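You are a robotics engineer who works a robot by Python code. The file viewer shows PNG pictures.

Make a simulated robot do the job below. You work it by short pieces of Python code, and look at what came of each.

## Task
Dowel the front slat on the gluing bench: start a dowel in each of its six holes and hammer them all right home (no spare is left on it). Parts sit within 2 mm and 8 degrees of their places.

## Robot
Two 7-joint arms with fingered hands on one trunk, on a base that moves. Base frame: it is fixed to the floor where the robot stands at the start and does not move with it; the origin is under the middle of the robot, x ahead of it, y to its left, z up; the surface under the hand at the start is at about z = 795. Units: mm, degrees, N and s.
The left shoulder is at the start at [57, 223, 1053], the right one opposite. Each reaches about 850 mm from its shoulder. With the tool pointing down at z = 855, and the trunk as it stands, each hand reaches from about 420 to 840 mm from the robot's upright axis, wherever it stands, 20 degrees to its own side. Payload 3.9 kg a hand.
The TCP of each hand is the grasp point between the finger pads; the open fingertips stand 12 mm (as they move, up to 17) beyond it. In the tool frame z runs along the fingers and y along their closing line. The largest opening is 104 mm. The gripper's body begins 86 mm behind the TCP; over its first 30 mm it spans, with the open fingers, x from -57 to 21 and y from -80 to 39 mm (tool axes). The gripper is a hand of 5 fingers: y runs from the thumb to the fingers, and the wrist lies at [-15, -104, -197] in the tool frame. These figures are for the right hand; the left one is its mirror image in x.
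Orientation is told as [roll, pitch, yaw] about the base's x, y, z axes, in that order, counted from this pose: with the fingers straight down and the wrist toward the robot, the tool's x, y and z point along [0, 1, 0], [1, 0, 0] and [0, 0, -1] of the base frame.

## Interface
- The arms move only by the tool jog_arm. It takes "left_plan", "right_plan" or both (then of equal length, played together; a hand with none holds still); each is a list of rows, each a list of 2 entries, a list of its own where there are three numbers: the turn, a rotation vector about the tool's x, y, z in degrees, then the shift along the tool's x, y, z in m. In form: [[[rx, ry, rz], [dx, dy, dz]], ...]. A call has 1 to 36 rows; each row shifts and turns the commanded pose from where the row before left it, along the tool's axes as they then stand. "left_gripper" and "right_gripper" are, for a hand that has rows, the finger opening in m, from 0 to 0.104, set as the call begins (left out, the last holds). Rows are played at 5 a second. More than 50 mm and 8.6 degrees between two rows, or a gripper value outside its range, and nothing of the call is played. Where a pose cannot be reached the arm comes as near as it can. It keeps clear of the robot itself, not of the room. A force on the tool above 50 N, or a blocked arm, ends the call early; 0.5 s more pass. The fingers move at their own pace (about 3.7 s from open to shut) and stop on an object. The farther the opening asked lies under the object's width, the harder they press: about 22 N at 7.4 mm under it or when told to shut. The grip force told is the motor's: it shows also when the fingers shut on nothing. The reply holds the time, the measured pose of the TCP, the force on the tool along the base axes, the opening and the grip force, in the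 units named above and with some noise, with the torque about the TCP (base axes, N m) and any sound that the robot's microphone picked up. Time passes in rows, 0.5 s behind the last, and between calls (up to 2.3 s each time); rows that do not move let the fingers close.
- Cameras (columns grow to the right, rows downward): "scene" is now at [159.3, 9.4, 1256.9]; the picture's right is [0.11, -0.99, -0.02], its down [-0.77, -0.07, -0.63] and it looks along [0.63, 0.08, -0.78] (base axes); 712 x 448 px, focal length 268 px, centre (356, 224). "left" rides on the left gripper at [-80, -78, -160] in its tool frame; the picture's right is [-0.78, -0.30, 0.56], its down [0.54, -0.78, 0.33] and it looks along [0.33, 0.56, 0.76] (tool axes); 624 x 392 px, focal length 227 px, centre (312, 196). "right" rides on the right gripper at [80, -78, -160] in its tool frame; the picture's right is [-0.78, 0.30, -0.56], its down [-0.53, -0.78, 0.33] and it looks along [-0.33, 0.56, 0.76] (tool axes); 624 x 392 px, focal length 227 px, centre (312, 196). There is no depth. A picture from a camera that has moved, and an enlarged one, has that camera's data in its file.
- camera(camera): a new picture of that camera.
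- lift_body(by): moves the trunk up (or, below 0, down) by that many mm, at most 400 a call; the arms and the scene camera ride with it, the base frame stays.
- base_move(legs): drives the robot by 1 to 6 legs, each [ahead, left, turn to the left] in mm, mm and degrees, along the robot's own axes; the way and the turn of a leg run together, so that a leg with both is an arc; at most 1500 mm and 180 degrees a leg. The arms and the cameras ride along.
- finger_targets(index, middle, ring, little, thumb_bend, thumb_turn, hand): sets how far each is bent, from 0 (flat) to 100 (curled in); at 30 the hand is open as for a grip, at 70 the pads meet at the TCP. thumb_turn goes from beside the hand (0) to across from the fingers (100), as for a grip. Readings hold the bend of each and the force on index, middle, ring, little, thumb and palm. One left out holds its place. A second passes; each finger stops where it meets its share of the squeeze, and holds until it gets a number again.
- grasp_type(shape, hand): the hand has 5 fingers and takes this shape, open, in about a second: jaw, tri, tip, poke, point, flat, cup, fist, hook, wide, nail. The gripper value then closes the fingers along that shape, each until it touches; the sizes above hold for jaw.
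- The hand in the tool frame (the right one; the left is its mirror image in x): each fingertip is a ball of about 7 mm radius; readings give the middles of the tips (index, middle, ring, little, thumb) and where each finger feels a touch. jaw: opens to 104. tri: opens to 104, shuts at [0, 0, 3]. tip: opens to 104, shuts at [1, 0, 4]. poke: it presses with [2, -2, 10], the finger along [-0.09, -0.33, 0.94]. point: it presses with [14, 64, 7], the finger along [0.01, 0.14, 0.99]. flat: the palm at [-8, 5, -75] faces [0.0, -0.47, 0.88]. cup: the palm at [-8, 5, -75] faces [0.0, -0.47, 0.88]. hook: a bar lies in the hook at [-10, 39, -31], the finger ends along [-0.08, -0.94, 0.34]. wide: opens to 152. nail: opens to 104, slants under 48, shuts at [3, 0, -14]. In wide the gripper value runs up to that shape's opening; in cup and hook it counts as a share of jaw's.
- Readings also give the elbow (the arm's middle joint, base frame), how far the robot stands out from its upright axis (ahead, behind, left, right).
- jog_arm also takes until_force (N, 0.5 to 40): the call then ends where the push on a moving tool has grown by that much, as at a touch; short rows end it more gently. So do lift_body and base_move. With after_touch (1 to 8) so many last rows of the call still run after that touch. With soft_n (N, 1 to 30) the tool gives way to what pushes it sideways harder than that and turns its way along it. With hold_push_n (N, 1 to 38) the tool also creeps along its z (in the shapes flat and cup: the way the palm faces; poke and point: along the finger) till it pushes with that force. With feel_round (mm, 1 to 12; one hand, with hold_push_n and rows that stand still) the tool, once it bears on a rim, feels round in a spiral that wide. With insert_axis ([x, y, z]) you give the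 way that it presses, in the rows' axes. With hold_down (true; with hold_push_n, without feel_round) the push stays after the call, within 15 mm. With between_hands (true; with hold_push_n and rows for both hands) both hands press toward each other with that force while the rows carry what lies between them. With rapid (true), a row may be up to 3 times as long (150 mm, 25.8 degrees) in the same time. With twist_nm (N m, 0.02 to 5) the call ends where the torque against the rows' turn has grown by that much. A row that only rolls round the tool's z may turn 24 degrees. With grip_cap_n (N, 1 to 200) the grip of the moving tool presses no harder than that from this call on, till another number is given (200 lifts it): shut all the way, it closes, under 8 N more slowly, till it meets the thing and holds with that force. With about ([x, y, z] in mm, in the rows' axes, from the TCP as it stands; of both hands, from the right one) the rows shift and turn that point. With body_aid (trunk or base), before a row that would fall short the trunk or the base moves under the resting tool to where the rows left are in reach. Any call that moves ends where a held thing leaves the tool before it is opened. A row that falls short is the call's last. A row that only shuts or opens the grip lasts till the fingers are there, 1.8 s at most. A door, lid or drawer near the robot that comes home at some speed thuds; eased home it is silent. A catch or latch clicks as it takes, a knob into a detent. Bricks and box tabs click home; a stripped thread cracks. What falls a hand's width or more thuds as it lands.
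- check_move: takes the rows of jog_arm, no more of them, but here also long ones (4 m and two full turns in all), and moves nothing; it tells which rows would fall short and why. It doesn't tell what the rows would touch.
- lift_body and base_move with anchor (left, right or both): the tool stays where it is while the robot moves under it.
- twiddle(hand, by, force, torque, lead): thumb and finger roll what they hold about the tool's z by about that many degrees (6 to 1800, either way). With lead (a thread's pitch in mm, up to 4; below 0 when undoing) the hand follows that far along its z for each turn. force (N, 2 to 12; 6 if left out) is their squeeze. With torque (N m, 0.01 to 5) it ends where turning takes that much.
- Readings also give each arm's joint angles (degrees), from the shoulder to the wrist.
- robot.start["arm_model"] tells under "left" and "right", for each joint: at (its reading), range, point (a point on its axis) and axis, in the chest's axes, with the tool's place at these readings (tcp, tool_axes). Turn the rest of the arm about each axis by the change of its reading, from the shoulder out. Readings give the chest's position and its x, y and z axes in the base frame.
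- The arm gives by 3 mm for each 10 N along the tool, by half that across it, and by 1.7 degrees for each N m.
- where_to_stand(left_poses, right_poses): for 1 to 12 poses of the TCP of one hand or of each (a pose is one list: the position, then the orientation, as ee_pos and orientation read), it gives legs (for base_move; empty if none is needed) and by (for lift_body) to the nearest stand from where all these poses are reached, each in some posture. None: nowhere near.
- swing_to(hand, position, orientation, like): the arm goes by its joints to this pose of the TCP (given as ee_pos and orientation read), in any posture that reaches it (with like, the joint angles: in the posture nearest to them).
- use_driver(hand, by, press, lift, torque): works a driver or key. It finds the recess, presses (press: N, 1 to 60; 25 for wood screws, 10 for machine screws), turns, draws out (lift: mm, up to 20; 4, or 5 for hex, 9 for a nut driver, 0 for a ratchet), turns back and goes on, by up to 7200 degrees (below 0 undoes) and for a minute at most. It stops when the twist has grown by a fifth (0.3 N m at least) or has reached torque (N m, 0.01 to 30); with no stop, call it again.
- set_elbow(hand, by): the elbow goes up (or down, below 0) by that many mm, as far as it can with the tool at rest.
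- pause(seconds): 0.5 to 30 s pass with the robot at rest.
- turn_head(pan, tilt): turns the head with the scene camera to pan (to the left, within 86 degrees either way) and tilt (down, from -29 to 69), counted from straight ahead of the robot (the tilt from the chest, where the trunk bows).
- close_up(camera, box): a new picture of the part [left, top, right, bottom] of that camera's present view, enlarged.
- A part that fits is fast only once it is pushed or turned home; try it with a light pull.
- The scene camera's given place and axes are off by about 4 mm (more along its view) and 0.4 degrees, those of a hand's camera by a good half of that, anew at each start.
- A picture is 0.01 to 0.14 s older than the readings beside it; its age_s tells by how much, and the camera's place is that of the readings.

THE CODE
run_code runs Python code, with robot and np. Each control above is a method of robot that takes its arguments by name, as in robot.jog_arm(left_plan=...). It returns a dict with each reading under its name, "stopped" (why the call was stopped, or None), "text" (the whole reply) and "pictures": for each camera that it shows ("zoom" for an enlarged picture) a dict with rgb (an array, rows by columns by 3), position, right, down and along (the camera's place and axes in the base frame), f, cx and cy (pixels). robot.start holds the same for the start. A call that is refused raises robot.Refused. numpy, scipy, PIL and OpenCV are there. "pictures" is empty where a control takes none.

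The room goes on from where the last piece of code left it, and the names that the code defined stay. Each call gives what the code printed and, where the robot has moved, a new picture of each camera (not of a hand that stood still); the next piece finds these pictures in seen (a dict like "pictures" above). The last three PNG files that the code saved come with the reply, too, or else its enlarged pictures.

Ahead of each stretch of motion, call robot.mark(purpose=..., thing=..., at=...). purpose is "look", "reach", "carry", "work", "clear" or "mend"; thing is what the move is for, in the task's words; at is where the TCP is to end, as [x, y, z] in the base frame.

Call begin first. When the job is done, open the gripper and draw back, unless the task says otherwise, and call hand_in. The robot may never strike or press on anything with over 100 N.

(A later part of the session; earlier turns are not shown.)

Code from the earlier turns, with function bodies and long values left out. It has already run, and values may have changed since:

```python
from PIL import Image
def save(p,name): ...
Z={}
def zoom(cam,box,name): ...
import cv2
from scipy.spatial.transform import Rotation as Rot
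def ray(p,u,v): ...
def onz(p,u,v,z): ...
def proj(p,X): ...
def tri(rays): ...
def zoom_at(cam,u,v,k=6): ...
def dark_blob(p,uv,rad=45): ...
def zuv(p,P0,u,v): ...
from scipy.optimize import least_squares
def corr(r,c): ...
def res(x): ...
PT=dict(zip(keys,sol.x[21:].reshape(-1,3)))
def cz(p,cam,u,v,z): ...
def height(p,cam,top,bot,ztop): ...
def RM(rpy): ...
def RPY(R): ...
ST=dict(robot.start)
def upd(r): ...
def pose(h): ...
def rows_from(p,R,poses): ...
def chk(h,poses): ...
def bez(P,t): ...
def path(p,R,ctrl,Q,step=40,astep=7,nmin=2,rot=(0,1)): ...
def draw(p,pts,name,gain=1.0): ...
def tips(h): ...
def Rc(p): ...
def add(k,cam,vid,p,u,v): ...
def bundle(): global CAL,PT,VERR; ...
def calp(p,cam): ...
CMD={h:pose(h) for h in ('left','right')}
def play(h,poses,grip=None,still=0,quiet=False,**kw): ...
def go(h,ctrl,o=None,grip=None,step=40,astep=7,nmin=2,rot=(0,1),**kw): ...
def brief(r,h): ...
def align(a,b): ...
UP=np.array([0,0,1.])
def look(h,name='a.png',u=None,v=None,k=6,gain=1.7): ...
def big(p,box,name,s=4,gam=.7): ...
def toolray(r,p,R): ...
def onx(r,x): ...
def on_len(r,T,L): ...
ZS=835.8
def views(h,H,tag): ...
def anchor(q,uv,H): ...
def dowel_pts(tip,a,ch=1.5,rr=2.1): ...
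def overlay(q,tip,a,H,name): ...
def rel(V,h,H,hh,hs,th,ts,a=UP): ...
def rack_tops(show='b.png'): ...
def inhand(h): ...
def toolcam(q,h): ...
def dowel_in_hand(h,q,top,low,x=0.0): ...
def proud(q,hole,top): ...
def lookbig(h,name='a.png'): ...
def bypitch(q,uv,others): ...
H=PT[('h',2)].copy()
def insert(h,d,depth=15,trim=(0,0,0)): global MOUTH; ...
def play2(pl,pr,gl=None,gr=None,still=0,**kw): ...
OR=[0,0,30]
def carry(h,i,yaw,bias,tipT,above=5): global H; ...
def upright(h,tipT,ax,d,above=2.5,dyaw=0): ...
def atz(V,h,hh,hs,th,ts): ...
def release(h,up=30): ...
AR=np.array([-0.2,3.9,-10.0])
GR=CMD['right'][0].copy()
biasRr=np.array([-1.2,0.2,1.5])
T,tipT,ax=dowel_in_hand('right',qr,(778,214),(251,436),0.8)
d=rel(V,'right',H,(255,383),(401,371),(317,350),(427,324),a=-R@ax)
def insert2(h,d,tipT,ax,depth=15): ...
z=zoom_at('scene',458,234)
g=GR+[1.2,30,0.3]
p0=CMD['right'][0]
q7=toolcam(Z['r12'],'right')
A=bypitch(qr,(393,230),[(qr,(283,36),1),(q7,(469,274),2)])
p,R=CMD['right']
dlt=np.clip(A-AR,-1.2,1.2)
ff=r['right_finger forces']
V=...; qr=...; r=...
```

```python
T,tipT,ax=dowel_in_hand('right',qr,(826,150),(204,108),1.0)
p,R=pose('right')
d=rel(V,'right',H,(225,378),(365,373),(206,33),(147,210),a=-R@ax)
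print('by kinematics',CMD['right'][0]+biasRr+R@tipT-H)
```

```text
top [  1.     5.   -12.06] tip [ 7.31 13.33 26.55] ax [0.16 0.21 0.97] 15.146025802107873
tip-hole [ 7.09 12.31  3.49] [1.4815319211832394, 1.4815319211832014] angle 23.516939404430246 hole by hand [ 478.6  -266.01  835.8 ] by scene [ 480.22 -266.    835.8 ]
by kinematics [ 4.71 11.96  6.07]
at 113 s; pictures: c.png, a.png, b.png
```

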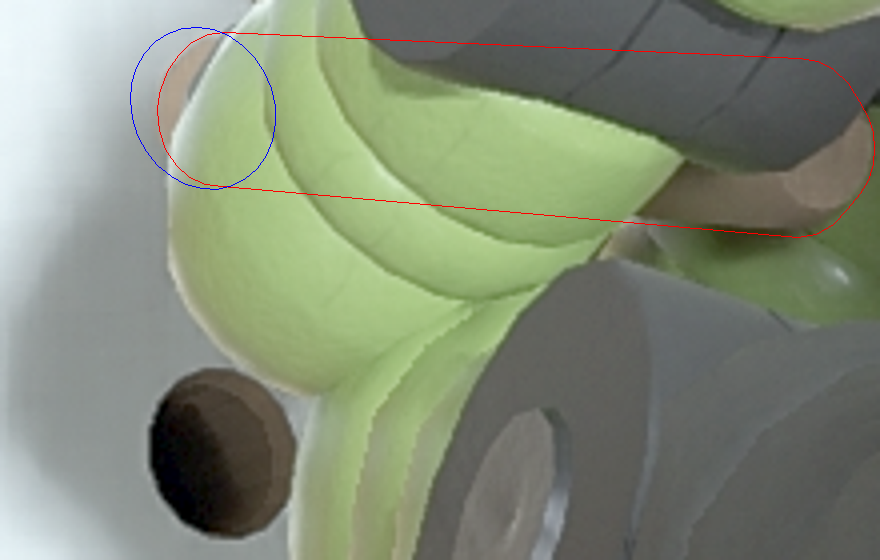

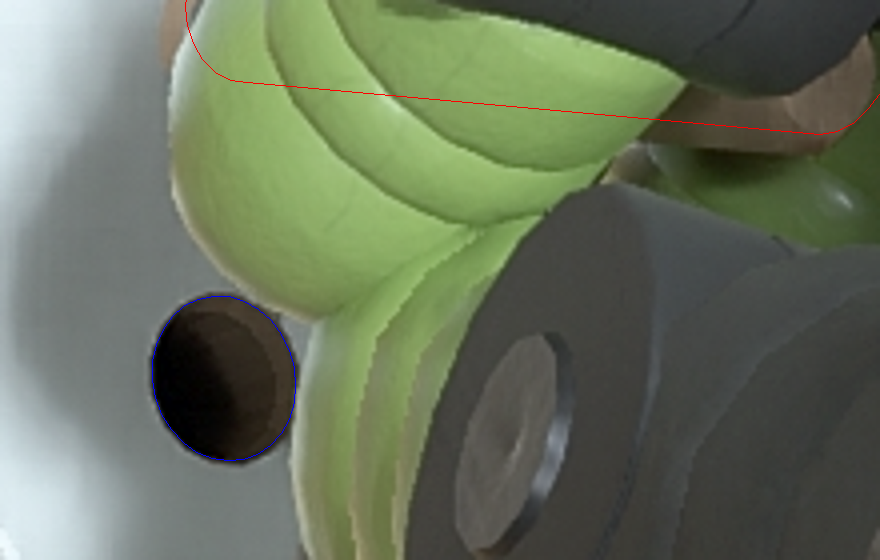

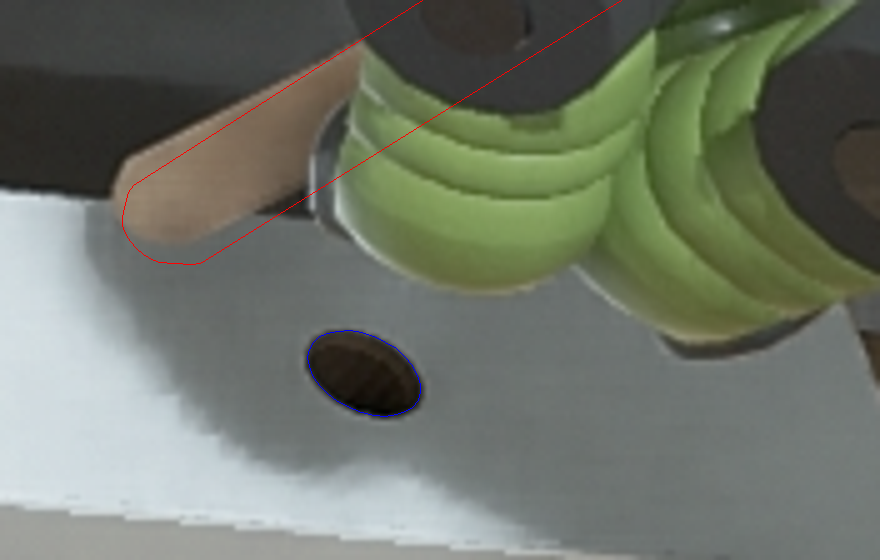

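```python
print(V['right'].get('age_s'),V['scene'].get('age_s'))
r=upd(robot.pause(seconds=0.5)); brief(r,'right'); print(r['right_fingertips'])
z=zoom_at('right',302,228,k=6); box=(189,140,429,310); big(z,box,'c.png',gam=.6); qr=dict(z); qr['f']*=4; qr['cx']=(qr['cx']-box[0])*4; qr['cy']=(qr['cy']-box[1])*4; qr['rgb']=np.array(Image.open('c.png'))
V=views('right',H,'u1'); draw(Z['u1scene'],[],'a.png',1.2)
```

```text
0.051 0.022
t 114.4 stopped None pos [476.7, -266.1, 870.0] ori [0.2, -0.4, 30.4] F [0.5, 0.1, -0.5] M [0.01, -0.02, 0.03] w 0.0 gf 1.1 ff [0.0, 0.0, 0.0, 0.0, 0.0, 0.1]
    right_mean force : [0.04, -0.04, -0.5]
[[8.3, 3.1, 4.2], [-9.1, 4.5, 3.8], [-24.7, -5.6, -58.9], [-35.7, -7.7, -64.4], [-1.4, -3.9, 2.0]]
right hole expected [247.26 356.33]
scene hole expected [362.9  377.76]
at 114 s; pictures: scene, c.png, b.png, a.png
```

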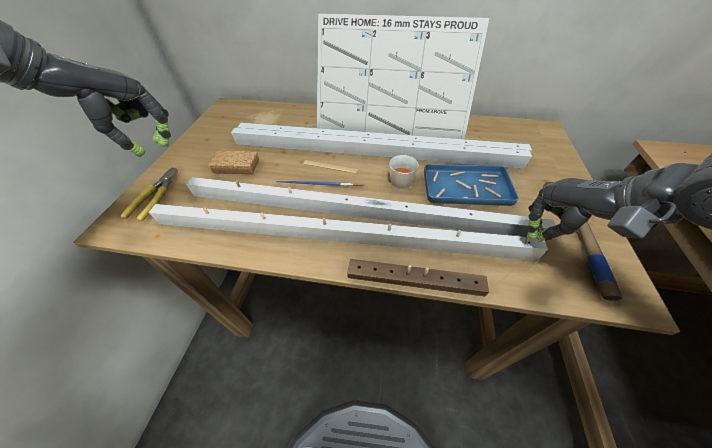

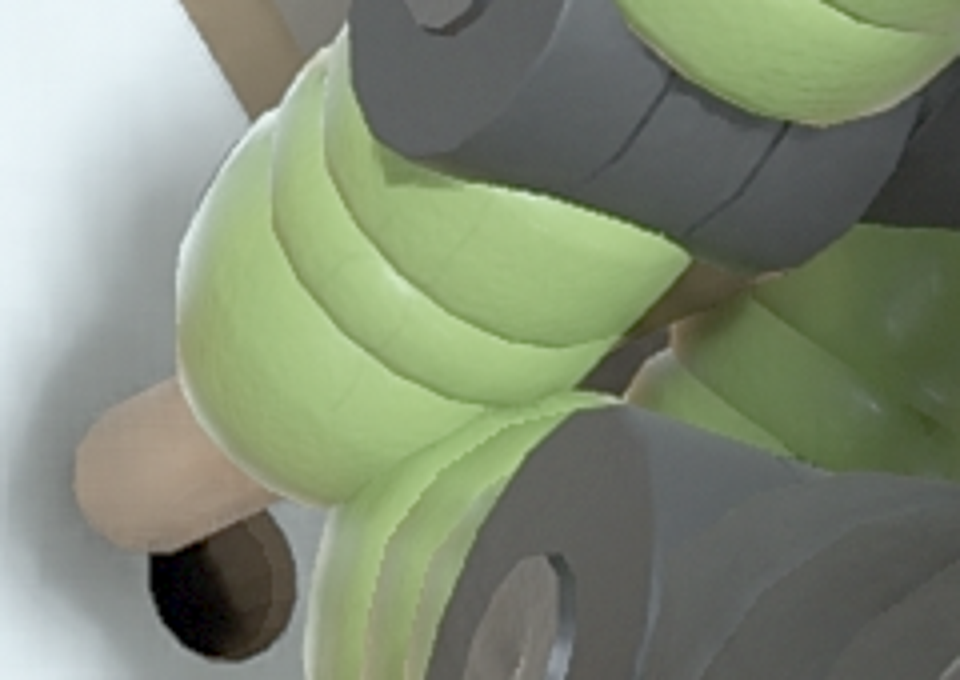

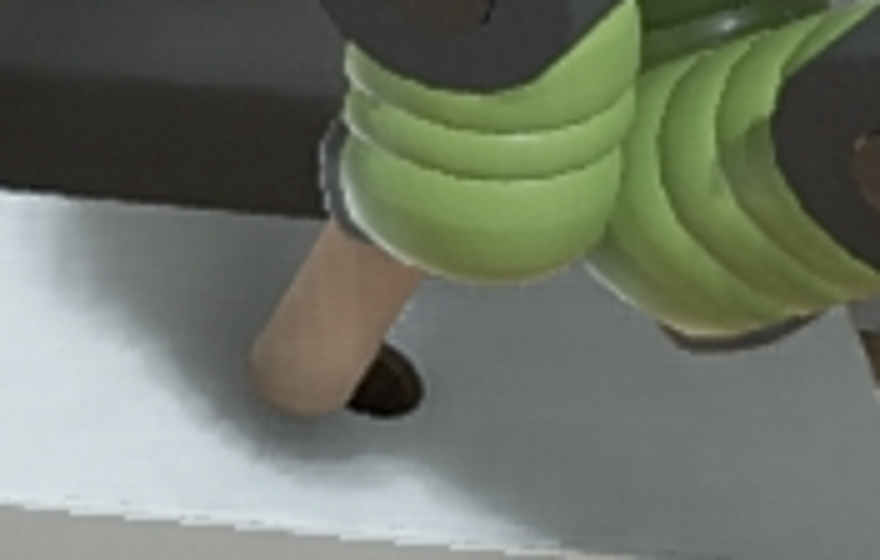

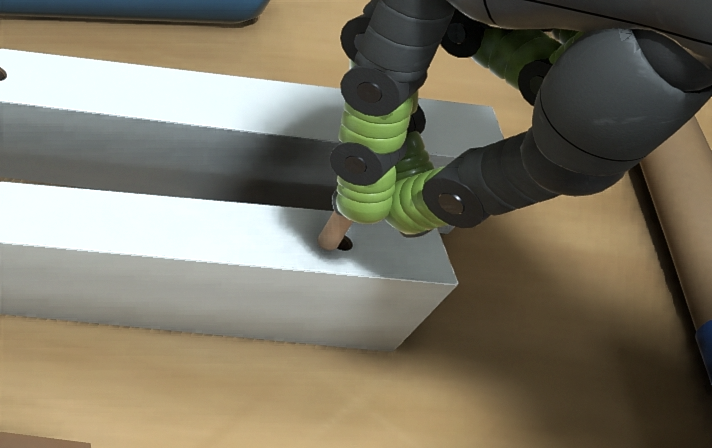

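```python
V['right']=calp(qr,'right')
T,tipT,ax=dowel_in_hand('right',qr,(745,205),(125,485),0.5)
p,R=pose('right')
d=rel(V,'right',H,(222,576),(365,373),(125,485),(293,387),a=-R@ax)
print('by kinematics',CMD['right'][0]+biasRr+R@tipT-H)
for z in (0,0.5,1,2,3,4): print(z,onz(anchor(V['right'],(222,576),H),125,485,ZS+z)-H,onz(anchor(V['scene'],(365,373),H),293,387,ZS+z)-H)
print(V['right'].get('age_s'),V['scene'].get('age_s'))
```

```text
top [ 0.5  10.08 -3.84] tip [ 2.62  6.39 35.93] ax [ 0.05 -0.09  0.99] 6.113330287666603
tip-hole [-2.14  5.29  0.88] [0.0602865157908063, 0.06028651579089445] angle 22.83461596263681 hole by hand [ 478.54 -265.96  835.8 ] by scene [ 480.22 -266.    835.8 ]
by kinematics [ 1.14  4.46 -3.38]
0 [-1.57  5.2   0.  ] [-1.54  4.71  0.  ]
0.5 [-1.86  5.26  0.5 ] [-1.92  5.04  0.5 ]
1 [-2.14  5.32  1.  ] [-2.31  5.37  1.  ]
2 [-2.72  5.45  2.  ] [-3.08  6.04  2.  ]
3 [-3.29  5.57  3.  ] [-3.85  6.7   3.  ]
4 [-3.86  5.69  4.  ] [-4.62  7.36  4.  ]
0.028 0.014
at 114 s; pictures: c.png, a.png, b.png
```

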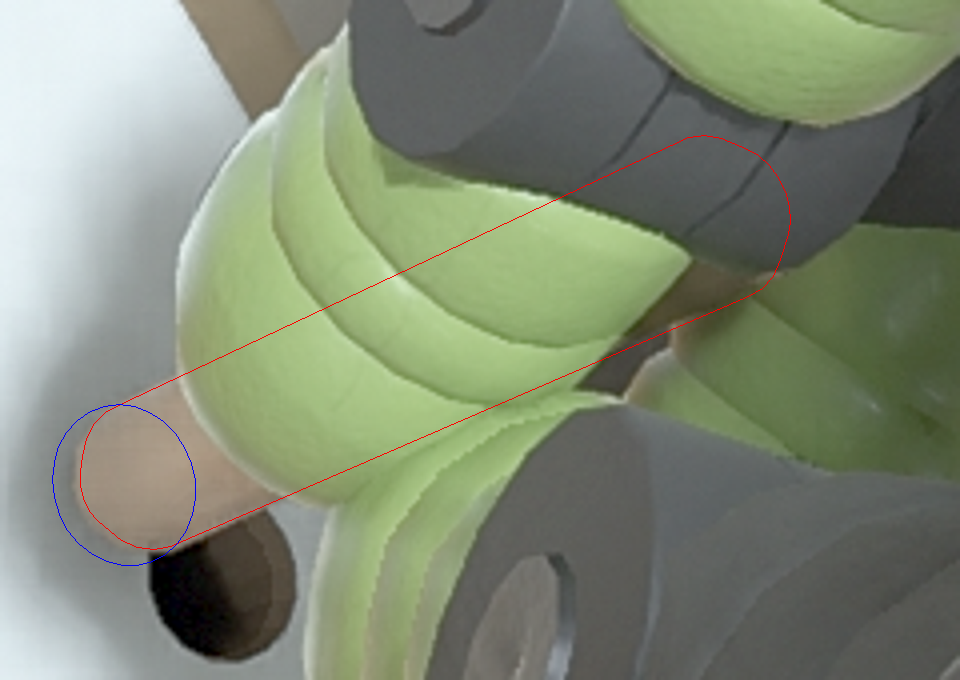

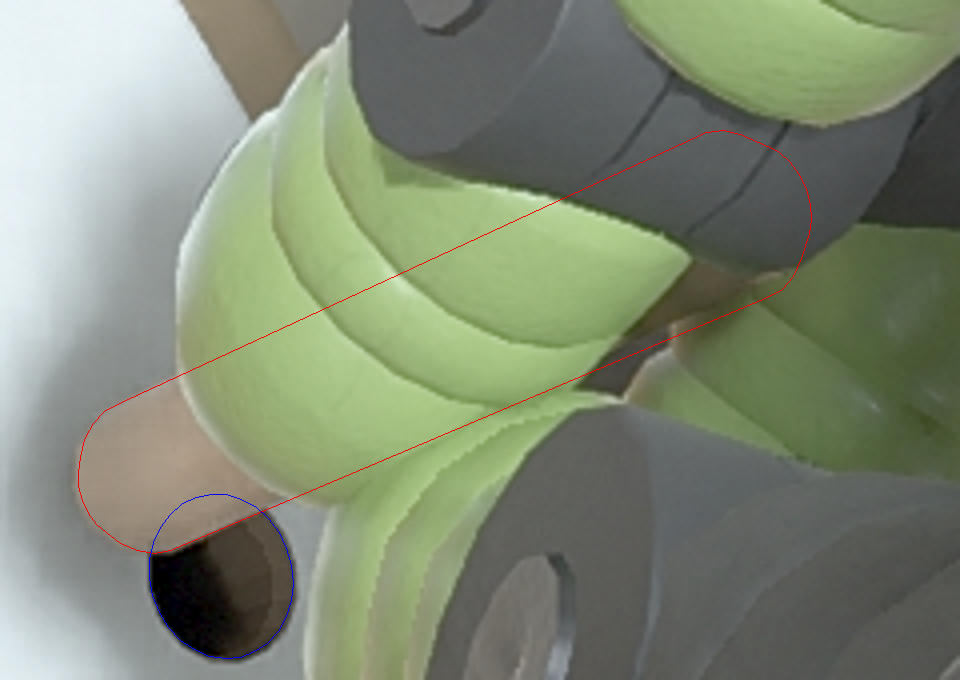

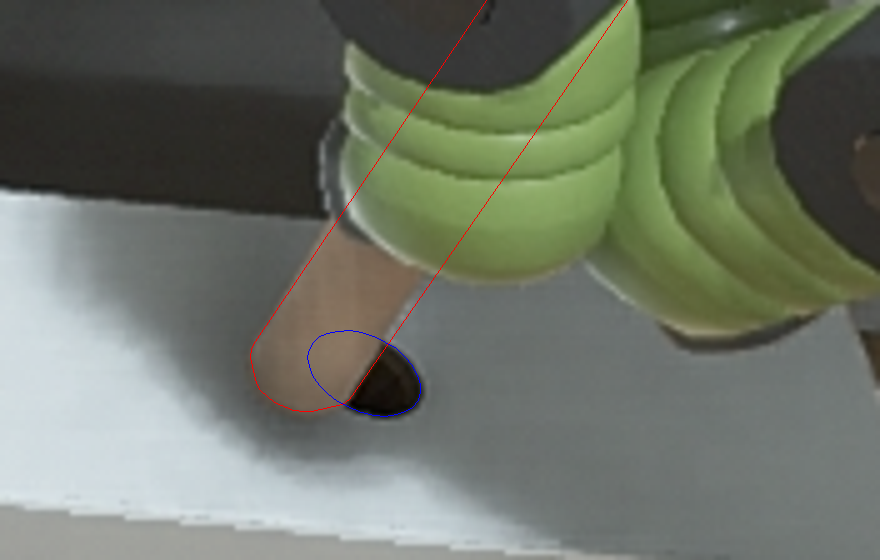

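```python
p0,R=CMD['right']; m=np.array([1.95,-5.25,0])
robot.mark(purpose='work',thing='dowel',at=[478,-271,856])
ps=[(p0+m*.3+[0,0,0.9],R),(p0+m*.9+[0,0,1.0],R),(p0+m+[0,0,0.5],R),(p0+m+[0,0,-0.8],R),(p0+m+[0,0,-2.5],R)]
r=play('right',ps)
def wide_inhand():
    z=zoom_at('right',302,228,k=6); box=(189,140,429,310); big(z,box,'a.png',gam=.6); q=dict(z); q['f']*=4; q['cx']=(q['cx']-box[0])*4; q['cy']=(q['cy']-box[1])*4; q['rgb']=np.array(Image.open('a.png')); return q
V=views('right',H,'u2'); qr=wide_inhand()
```

```text
t 116.0 stopped None pos [479.1, -272.3, 864.9] ori [0.2, -0.4, 30.4] F [-0.8, -0.6, 0.3] M [-0.02, 0.0, -0.01] w 0.0 gf 2.2 ff [0.1, 0.0, 0.0, 0.1, 0.1, 0.0]
   err [-0.71  0.23  0.6 ]
right hole expected [250.97 364.56]
scene hole expected [362.72 377.64]
at 116 s; pictures: scene, right, b.png, a.png
```

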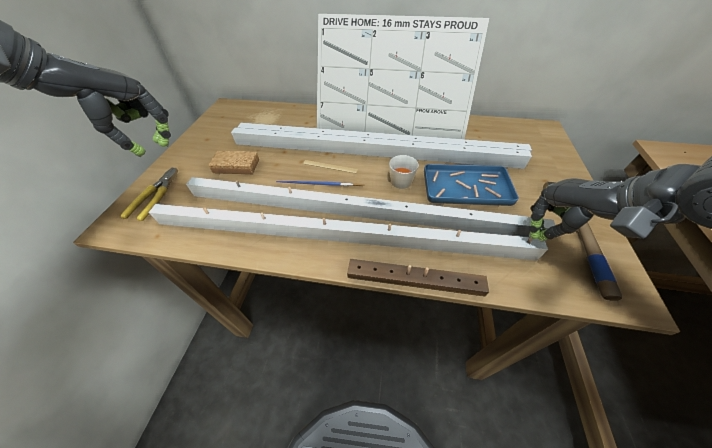

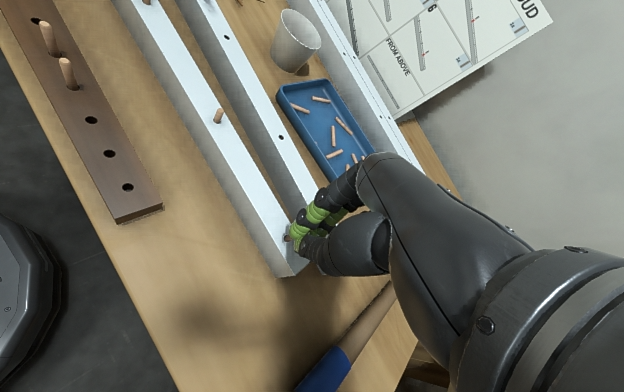

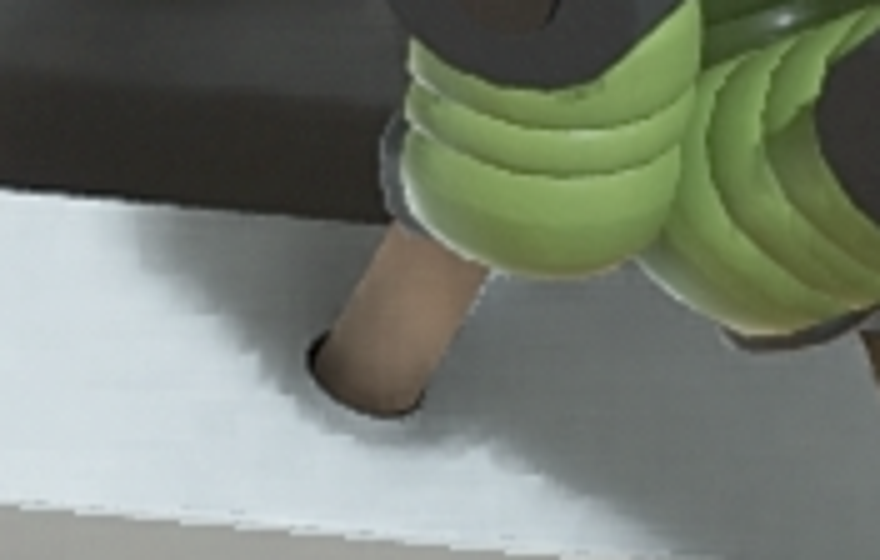

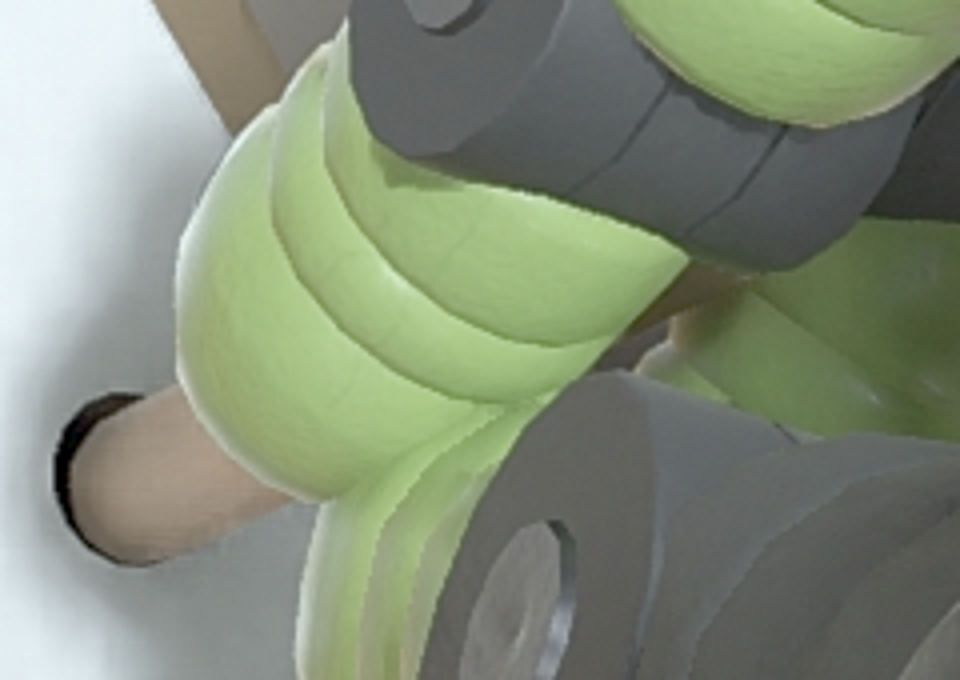

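```python
p0,R=CMD['right']; tipT=np.array([3.6,4.7,33.]); ax=np.array([.045,-.10,1]); ax/=np.linalg.norm(ax)
Q=align(R@ax,-UP)@R; rv=Rot.from_matrix(R.T@Q).as_rotvec(); t0=p0+R@tipT+[-0.1,0.25,0]; ps=[]
for f,z in ((.25,.6),(.65,1.6),(.95,3),(1,5),(1,7.5),(1,10),(1,12),(1,13)):
    M=R@Rot.from_rotvec(rv*f).as_matrix(); ps.append((t0-[0,0,z]-M@tipT,M))
t=chk('right',[(q-p0+pose('right')[0],M) for q,M in ps]); assert t.startswith('every'),t
r=play('right',ps,still=2,until_force=3)
V=views('right',H,'u3'); qr=wide_inhand()
```

```text
t 118.1 stopped None pos [475.5, -272.7, 852.1] ori [-2.6, -5.8, 30.5] F [-0.6, 0.1, 0.1] M [0.0, 0.02, 0.0] w 0.0 gf 1.9 ff [0.0, 0.0, 0.0, 0.0, 0.0, 0.0]
    right_mean force : [-0.31, -0.13, -0.16]
   err [-0.65 -0.06  1.3 ]
right hole expected [203.8  399.12]
scene hole expected [362.   378.63]
at 118 s; pictures: scene, right, b.png, a.png
```

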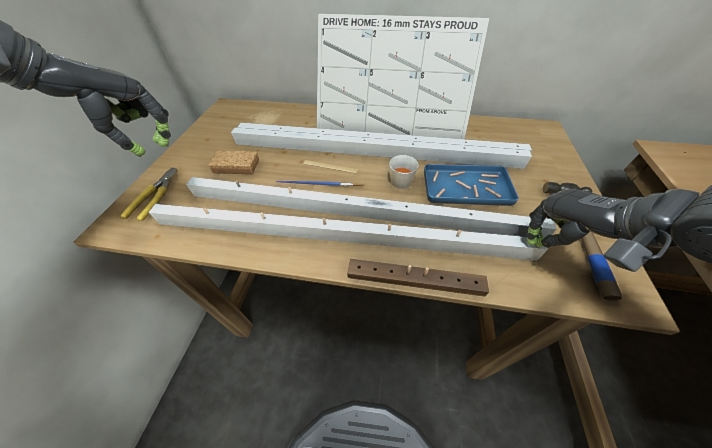

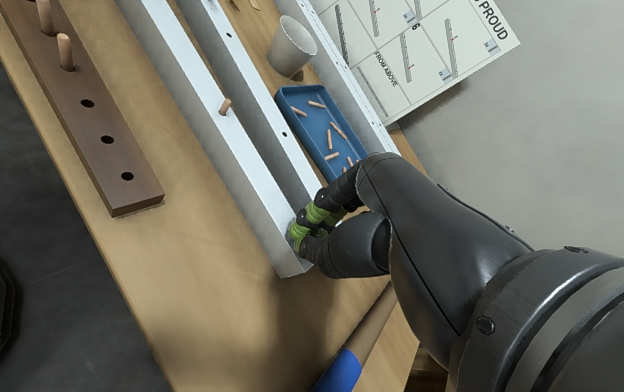

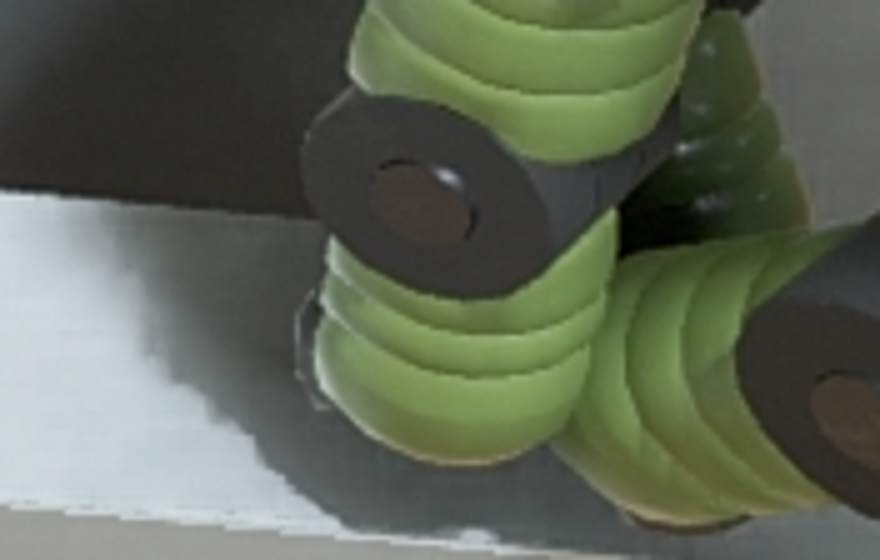

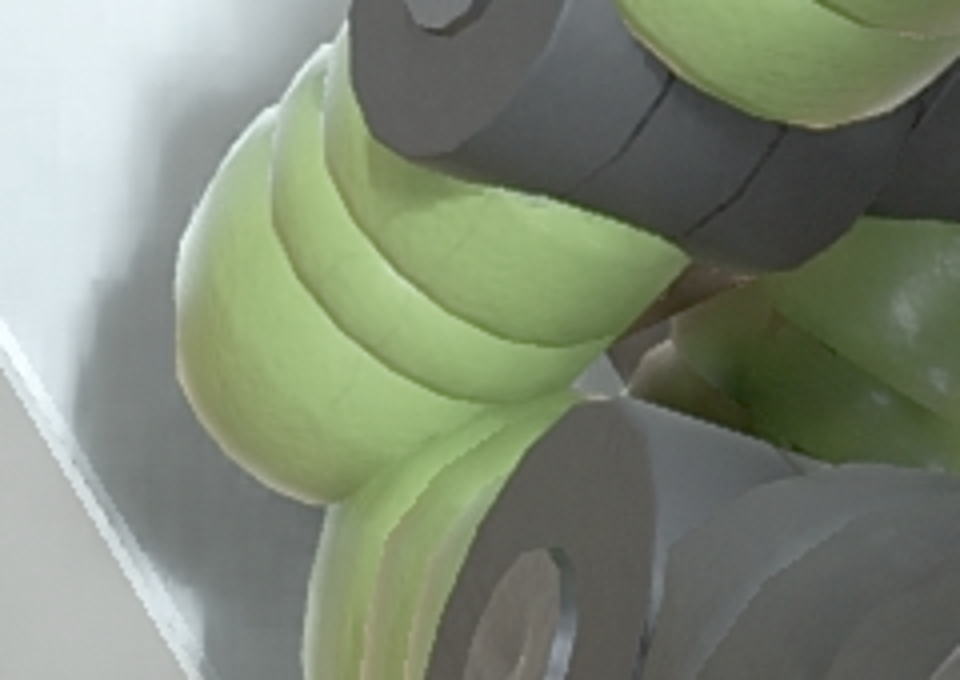

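```python
p0,R=CMD['right']
robot.mark(purpose='clear',thing='dowel',at=[476,-273,930])
r=play('right',[(p0,R)]*4+path(p0,R,[p0+[0,0,80]],RM([0,0,25]),step=28,rot=(.3,1)),grip=50,grip_cap_n=200)
print(r['right_joint angles'],r['chest position'],r['chest axes'])
def sheet(name='a.png',cam='scene'):
    P=calp(robot.camera(camera=cam)['pictures'][cam],cam); ims=[]; qs=[]
    for i in range(6):
        Hh=PT[('h',i)]; z=zoom_at(cam,*proj(P,Hh)); q=calp(z,cam); c=proj(q,Hh+[0,0,7]).astype(int); box=(c[0]-30,c[1]-32,c[0]+30,c[1]+32)
        im=Image.fromarray(z['rgb']).crop(box).resize((300,320),Image.BICUBIC); ims.append(np.array(im))
        q['f']*=5; q['cx']=(q['cx']-box[0])*5+300*(i%3); q['cy']=(q['cy']-box[1])*5+320*(i//3); qs.append(q)
    Image.fromarray(np.vstack([np.hstack(ims[:3]),np.hstack(ims[3:])])).save(name); return qs
QS0=sheet('before.png')
```

```text
t 121.5 stopped None pos [475.5, -273.9, 933.5] ori [0.0, 0.0, 25.0] F [-0.4, 0.2, -0.3] M [0.02, 0.02, -0.01] w 49.5 gf 0.1 ff [0.0, 0.1, 0.0, 0.0, 0.0, 0.1]
   err [-0.65 -1.26  2.7 ]
[80.5, 70.1, -52.1, 119.0, -99.6, 76.2, -158.3] [18.3, 1.6, 1058.4] [[0.9864, 0.0, -0.1647], [0.0, 1.0, -0.0004], [0.1647, 0.0004, 0.9864]]
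at 122 s; pictures: scene, right, before.png
```

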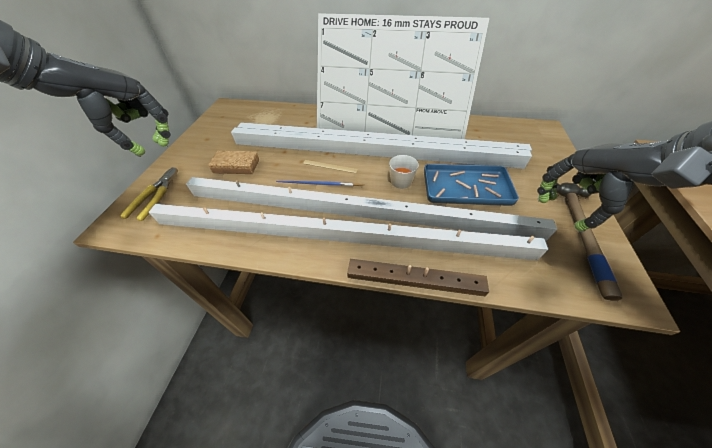

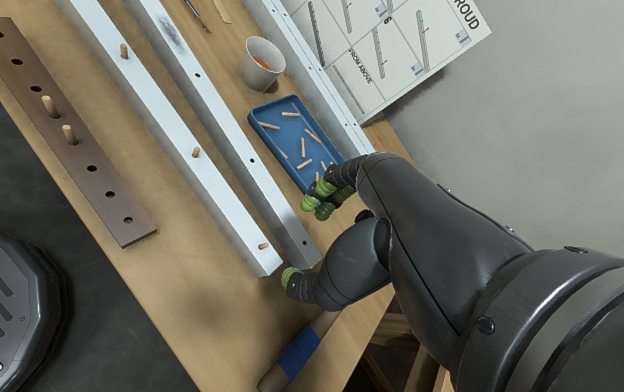

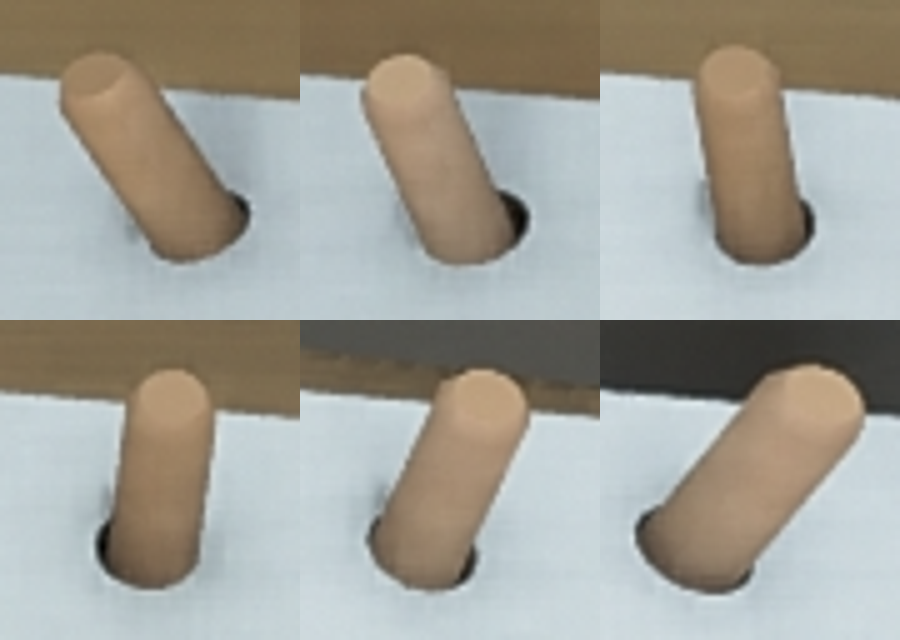

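```python
AM=robot.start['arm_model']
def fk(h,qd,chest=None):
    m=AM[h]; Rr=np.eye(3); t=np.zeros(3); pts=[]
    for i in range(7):
        a=np.array(m['axis'][i]); c=np.array(m['point'][i]); pts.append(Rr@c+t)
        Ri=Rot.from_rotvec(a/np.linalg.norm(a)*np.radians(qd[i]-m['at'][i])).as_matrix(); t=t+Rr@(c-Ri@c); Rr=Rr@Ri
    cp,Ca=chest or (np.array(ST['chest position']),np.array(ST['chest axes']).T)
    return cp+Ca@(Rr@np.array(m['tcp'])+t),Ca@Rr@np.array(m['tool_axes']).T,[cp+Ca@x for x in pts]
p,R,pts=fk('right',ST['right_joint angles']); print(p,RPY(R),ST['right_ee_pos'],np.array(pts))
def ik(h,p,R,q0,chest=None,w=.02):
    rg=np.array(AM[h]['range']); q0=np.clip(q0,rg[:,0]+3.1,rg[:,1]-3.1)
    def f(q):
        a,M,_=fk(h,q,chest); return np.r_[a-p,np.degrees(Rot.from_matrix(M@R.T).as_rotvec())*4,(q-q0)*w,((q-rg.mean(1))/(rg[:,1]-rg[:,0])*2)**5*1.0]
    s=least_squares(f,q0,bounds=(rg[:,0]+3,rg[:,1]-3)); return s.x,np.linalg.norm(s.fun[:6])
ZT=ZS-38.3
q1=calp(Z['h1'],'scene');q2=calp(Z['h2'],'scene')
for n,q,uv,z in [('face',q1,(182,117),ZT+14),('peen',q1,(432,145),ZT+14),('headc',q1,(322,131),ZT+14),('neckL',q1,(306,172),ZT+14),('neckR',q1,(368,166),ZT+14),('n2L',q1,(352,310),ZT+13.5),('n2R',q1,(419,292),ZT+13.5),('n3L',q1,(401,446),ZT+13),('n3R',q1,(487,432),ZT+13),('butt',q2,(448,406),ZT+12),('buttL',q2,(392,405),ZT+12),('buttR',q2,(505,407),ZT+12),('faceTop',q1,(194,85),ZT+14),('faceBot',q1,(171,149),ZT+14)]:
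    print(n,onz(q,*uv,z))
Z['h3']=zoom_at('right',300,352,k=4); draw(Z['h3'],[],'a.png',1.2)
```

```text
[ 472.62 -271.58  934.26] [-0.13 -0.02 24.96] [475.5, -273.9, 933.5] [[  55.14 -151.8  1052.61]
 [  55.14 -221.4  1052.64]
 [  86.79 -313.8  1041.87]
 [ 178.7  -523.98 1023.63]
 [ 254.16 -471.   1059.14]
 [ 384.03 -328.92 1131.54]
 [ 414.09 -315.02 1087.59]]
face [ 665.12 -366.92  811.5 ]
peen [ 657.68 -455.13  811.5 ]
headc [ 661.88 -417.09  811.5 ]
neckL [ 638.32 -402.87  811.5 ]
neckR [ 643.74 -426.89  811.5 ]
n2L [ 569.77 -393.93  811.  ]
n2R [ 580.64 -420.29  811.  ]
n3L [ 511.   -387.48  810.5 ]
n3R [ 519.63 -417.54  810.5 ]
butt [ 394.46 -392.03  809.5 ]
buttL [ 393.16 -376.63  809.5 ]
buttR [ 395.78 -407.67  809.5 ]
faceTop [ 684.49 -377.5   811.5 ]
faceBot [ 646.46 -357.08  811.5 ]
at 122 s; pictures: a.png
```

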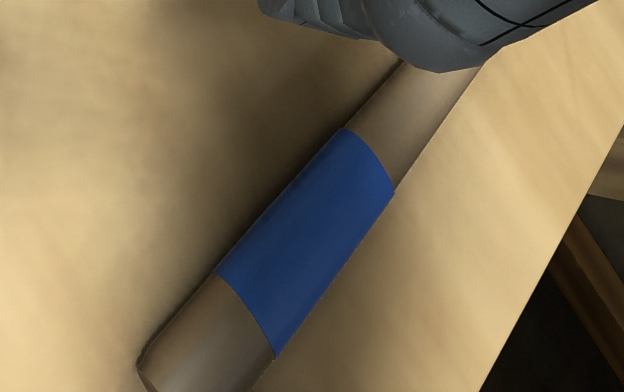

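```python
HC=np.array([661.5,-417,ZT+14.2]); hu=np.array([661.5-394.5,-417+392,2.2]); hu/=np.linalg.norm(hu); hf=np.cross(UP,hu); hf/=np.linalg.norm(hf); hn=np.cross(hu,hf)
HM0=np.array([hu,hf,hn]).T   # hammer frame: x to the head, y to the face
def Rx(a): return Rot.from_euler('x',a,degrees=True).as_matrix()
def Rz(a): return Rot.from_euler('z',a,degrees=True).as_matrix()
def HM(psi): u=Rz(psi)@[1,0,0]; f=-UP; return np.array([u,f,np.cross(u,f)]).T
GB=lambda a: Rx(a)@np.array([[1,0,0],[0,-1,0],[0,0,-1.]]).T
GA=lambda a: Rx(a)@np.array([[-1,0,0],[0,1,0],[0,0,-1.]]).T
def track(h,q,poses):
    worst=0
    for p,R in poses:
        q,e=ik(h,p,R,q); worst=max(worst,e)
    return q,worst
for name,G,s,q0 in (('B12',GB(12),45,ST['right_joint angles']),('A0',GA(0),85,[70,70,-50,80,70,-70,-60])):
    Rg=HM0@G; pg=HC-hu*s
    if name[0]=='B': q,e=track('right',np.array(q0,float),path(*pose('right'),[pg+[0,0,100],pg],Rg))
    else: q,e=ik('right',pg,Rg,np.array(q0,float),w=.005)
    print(name,'grasp',RPY(Rg),q,round(e,1),'wrist',fk('right',q)[2][5])
    pp,RR=pg,Rg
    for i,psi in ((5,100),(4,115),(3,125),(2,130),(1,135),(0,140)):
        M=HM(psi); pt=PT[('h',i)]+[0,0,16+50]-M[:,0]*s; Rt=M@G
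        q,e=track('right',q,path(pp,RR,[pp+[0,0,120 if i==5 else 40],pt+[0,0,60],pt],Rt)); pp,RR=pt,Rt; P=fk('right',q)[2]
        print('  ',i,q.round(0),round(e,1),'wrist',P[5].round(0),'elbow',P[3].round(0),'cam',(pt+Rt@[80,-78,-160]).round(0))
```

```text
B12 grasp [  0.48  12.   -95.25] [ 104.15   41.04 -105.61   59.84 -103.58   90.92  -65.35] 0.0 wrist [ 605.71 -350.35 1025.88]
   5 [ 134.   28. -144.  141. -161.  112.  -37.] 192.6 wrist [ 287. -154.  991.] elbow [ 306. -366. 1207.] cam [ 304. -261.  859.]
   4 [ 135.    6. -144.  140. -161.  112.  -24.] 190.7 wrist [261. -99. 974.] elbow [ 330. -244. 1231.] cam [ 311. -178.  859.]
   3 [ 135.  -14. -144.  131. -161.  112.  -14.] 168.1 wrist [258. -38. 939.] elbow [ 320. -128. 1222.] cam [323. -76. 859.]
   2 [ 137.  -20. -142.  120. -161.   99.  -15.] 136.1 wrist [290.  15. 943.] elbow [ 306.  -98. 1224.] cam [332.  39. 859.]
   1 [ 134.  -20. -129.  104. -161.   77.  -33.] 138.1 wrist [313. 103. 986.] elbow [ 310.  -95. 1216.] cam [342. 152. 859.]
   0 [ 119.  -20. -115.   78. -161.   47.  -65.] 157.7 wrist [ 371.  185. 1030.] elbow [ 341.  -92. 1148.] cam [353. 264. 859.]
A0 grasp [-0.47  0.   84.65] [ 85.12  47.66 -65.33  41.63 110.25 -93.08 -91.49] 0.0 wrist [ 580.46 -514.32 1008.4 ]
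   5 [  83.   93.  -85.  133.   43.  -40. -128.] 0.0 wrist [ 298. -369. 1007.] elbow [  59. -550. 1054.] cam [ 351. -456.  980.]
   4 [  84.   74.  -83.  133.   43.  -46. -129.] 0.0 wrist [ 333. -284. 1007.] elbow [ 160. -531. 1027.] cam [ 407. -354.  980.]
   3 [  89.   51.  -87.  128.   40.  -53. -124.] 0.0 wrist [ 363. -176. 1007.] elbow [ 271. -465. 1013.] cam [ 448. -233.  980.]
   2 [  92.   28.  -91.  116.   37.  -57. -118.] 0.0 wrist [ 381.  -58. 1007.] elbow [ 351. -359. 1014.] cam [ 470. -106.  980.]
   1 [  95.    7.  -93.   97.   40.  -54. -118.] 0.0 wrist [ 399.   61. 1007.] elbow [ 381. -241. 1024.] cam [493.  20. 980.]
   0 [  95.  -14.  -94.   69.   49.  -45. -128.] 0.0 wrist [ 418.  178. 1007.] elbow [ 366. -120. 1030.] cam [515. 145. 980.]
at 122 s; pictures: none, as the robot has not moved
```

```python
def Ry(a): return Rot.from_euler('y',a,degrees=True).as_matrix()
G=GA(0)@Ry(5)
print('head dir in tool',G.T@[1,0,0],'face dir',G.T@[0,1,0])
s=75
Rg=HM0@G; pg=HC-hu*s-Rg@[0,0,2.3]; print(pg,RPY(Rg))
q,e=ik('right',pg+[0,0,110],Rg,np.array([85,55,-55,60,-70,93,89.]),w=.01); print('pre',q,e); QPRE=q.copy()
q,e=track('right',q,path(pg+[0,0,110],Rg,[pg],Rg)); print('grasp',q,e)
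q0=np.array(ST['right_joint angles'])
for f in np.linspace(0,1,9):
    p,R,P=fk('right',q0+(QPRE-q0)*f); print(f,p.round(0),'cam',(p+R@[80,-78,-160]).round(0),'tips',(p+R@[0,70,10]).round(0),(p+R@[0,-70,10]).round(0))
pp,RR=pg,Rg
for i,psi in ((5,85),(4,100),(3,112),(2,122),(1,130),(0,135)):
    M=HM(psi); pt=PT[('h',i)]+[0,0,16+50]-M[:,0]*s; Rt=M@G
    ps=path(pp,RR,[pp+[0,0,120 if i==5 else 40],pt+[0,0,60],pt],Rt)
    for k,x in enumerate(ps):
        q,e=ik('right',*x,q)
        if i==5 and k%4==0: print('      ',q.round(0),round(e,1))
    pp,RR=pt,Rt; P=fk('right',q)[2]
    q2,e2=ik('right',pt+[0,0,100],Rt,q)
    print('  ',i,q.round(0),round(e,1),'wrist',P[5].round(0),'elbow',P[3].round(0),'dq',(q2-q).round(0))
```

```text
head dir in tool [-1.    0.   -0.09] face dir [0. 1. 0.]
[ 587.01 -410.03  813.38] [ 4.53  0.   84.65]
pre [104.67  34.82 -79.15  14.5  -65.81 108.97  84.89] 0.09866091674138694
grasp [ 94.34  37.02 -87.48  18.68 -55.48  98.19  79.82] 0.028651910805225007
0.0 [ 473. -272.  934.] cam [ 368. -232. 1094.] tips [ 536. -242.  924.] [ 409. -301.  924.]
0.125 [ 507. -274.  934.] cam [ 472. -255. 1125.] tips [ 574. -276.  910.] [ 438. -264.  941.]
0.25 [ 549. -283.  936.] cam [ 568. -315. 1127.] tips [ 596. -309.  890.] [ 500. -243.  967.]
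0.375 [ 591. -304.  932.] cam [ 628. -395. 1101.] tips [ 604. -336.  870.] [ 582. -256.  983.]
0.5 [ 623. -334.  922.] cam [ 641. -469. 1061.] tips [ 600. -351.  857.] [ 655. -302.  976.]
0.625 [ 636. -367.  909.] cam [ 613. -518. 1031.] tips [ 591. -356.  855.] [ 694. -368.  950.]
0.75 [ 630. -394.  901.] cam [ 566. -531. 1024.] tips [ 585. -353.  866.] [ 687. -432.  920.]
0.875 [ 611. -409.  904.] cam [ 527. -513. 1046.] tips [ 585. -346.  886.] [ 642. -473.  904.]
1.0 [ 587. -410.  923.] cam [ 513. -481. 1089.] tips [ 593. -340.  913.] [ 580. -480.  913.]
       [ 95.  38. -89.  20. -55.  97.  80.] 0.0
       [101.  47. -95.  45. -58.  88.  83.] 0.0
       [110.  58. -97.  76. -75.  81.  86.] 0.0
       [114.  66. -97. 103. -94.  79.  87.] 0.0
       [ 113.   75.  -97.  128. -116.   78.   87.] 0.0
       [ 101.   81.  -98.  141. -144.   73.   84.] 3.0
   5 [  87.   82.  -89.  141. -152.   70.   82.] 7.3 wrist [ 289. -294. 1007.] elbow [ 119. -543. 1039.] dq [ 12.  -0.  13.   0.  24.  10. -11.]
   4 [  73.   62.  -72.  141. -153.   79.   74.] 2.4 wrist [ 300. -213. 1007.] elbow [ 211. -501.  982.] dq [16. -1.  8.  0. 22.  8. -4.]
   3 [  87.   41.  -88.  133. -152.   79.   79.] 0.0 wrist [ 320. -119. 1007.] elbow [ 310. -422.  999.] dq [14. -1.  8. -0. 20.  4. -3.]
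   2 [  99.   20.  -99.  119. -148.   71.   85.] 0.0 wrist [ 344.  -17. 1007.] elbow [ 369. -316. 1048.] dq [11.  1.  8. -0. 17.  2. -6.]
   1 [ 104.    0. -103.   98. -142.   60.   84.] 0.0 wrist [ 367.   91. 1007.] elbow [ 382. -203. 1075.] dq [10.  1.  8. -0. 15.  3. -8.]
   0 [  99.  -19.  -99.   70. -136.   53.   69.] 0.0 wrist [ 383.  205. 1007.] elbow [ 357.  -94. 1048.] dq [10.  1.  8. -0. 12.  5. -7.]
at 122 s; pictures: none, as the robot has not moved
```

```python
G=GA(0)@Ry(3); s=74
Rg=HM0@G; pg=HC-hu*s-Rg@[0,0,2.3]
pre=pg+[-15,5,120]
QPRE,e=ik('right',pre,Rg,np.array([85,55,-55,60,-70,93,89.]),w=.01); print(QPRE,e)
robot.mark(purpose='reach',thing='hammer',at=[float(x) for x in pg])
r=upd(robot.swing_to(hand='right',position=[float(x) for x in pre],orientation=[float(x) for x in RPY(Rg)],like=[float(x) for x in QPRE])); brief(r,'right'); print(r['right_joint angles'])
CMD['right']=(pre,Rg)
r=upd(robot.grasp_type(shape='jaw',hand='right')); brief(r,'right'); print(r['right_fingertips'])
```

```text
[104.26  45.81 -80.34  36.77 -60.72 103.    94.68] 0.009850254099720894
t 126.9 stopped None pos [573.0, -404.8, 933.8] ori [2.4, -0.2, 84.6] F [0.2, 1.0, 0.5] M [0.01, 0.0, -0.03] w 49.5 gf 0.1 ff [0.0, 0.1, 0.1, 0.0, 0.1, 0.0]
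[103.4, 47.2, -77.5, 39.7, -62.0, 102.9, 96.4]
t 127.8 stopped None pos [573.1, -405.0, 933.5] ori [2.3, -0.1, 84.7] F [0.4, 0.0, -0.4] M [-0.01, -0.04, 0.03] w 95.6 gf 0.1 ff [0.0, 0.0, 0.0, 0.0, 0.0, 0.1]
[[5.7, 56.6, 3.3], [-11.0, 59.6, 4.4], [-27.7, 49.4, 1.4], [-42.2, 47.4, -13.8], [0.1, -58.5, 2.3]]
at 128 s; pictures: scene, right
```

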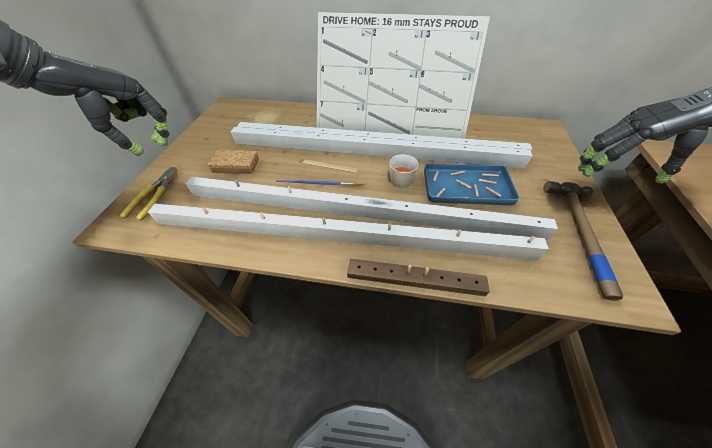

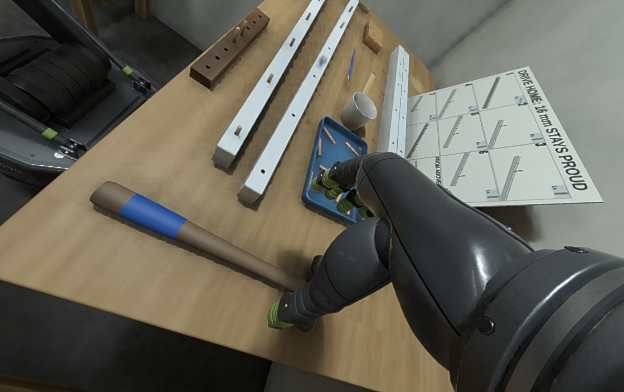

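```python
def hammer_overlay(q,C,M,name,gain=1.3):
    im=np.clip(q['rgb']*gain,0,255).astype(np.uint8).copy(); th=np.linspace(0,2*np.pi,40)
    def pl(P,col): cv2.polylines(im,[np.array([proj(q,C+M@x)*8 for x in P]).astype(np.int32)],False,col,1,cv2.LINE_AA,3)
    for sx,a,b in ((20,11.5,8.3),(47,11.8,8.5),(74,12.2,8.8),(120,13.8,10),(190,16,11.5),(268,15.5,11)):
        pl([[-sx,a*np.cos(t),b*np.sin(t)] for t in th],(255,0,0))
    for y,rr in ((50,12.5),(46,14),(0,15),(-37,12.5)):
        pl([[rr*np.cos(t),y,rr*np.sin(t)] for t in th],(0,255,255))
    Image.fromarray(im).save(name)
Z['h4']=zoom_at('right',250,272,k=4); hammer_overlay(calp(Z['h4'],'right'),HC,HM0,'a.png')
Z['h5']=zoom_at('scene',575,205); hammer_overlay(calp(Z['h5'],'scene'),HC,HM0,'b.png')
Z['h6']=zoom_at('right',245,165,k=4); draw(calp(Z['h6'],'right'),[PT[('h',5)],PT[('h',5)]+[0,0,15.7],onz(calp(Z['h1'],'scene'),138.5,328,ZS)],'c.png')
```

```text
at 128 s; pictures: a.png, b.png, c.png
```

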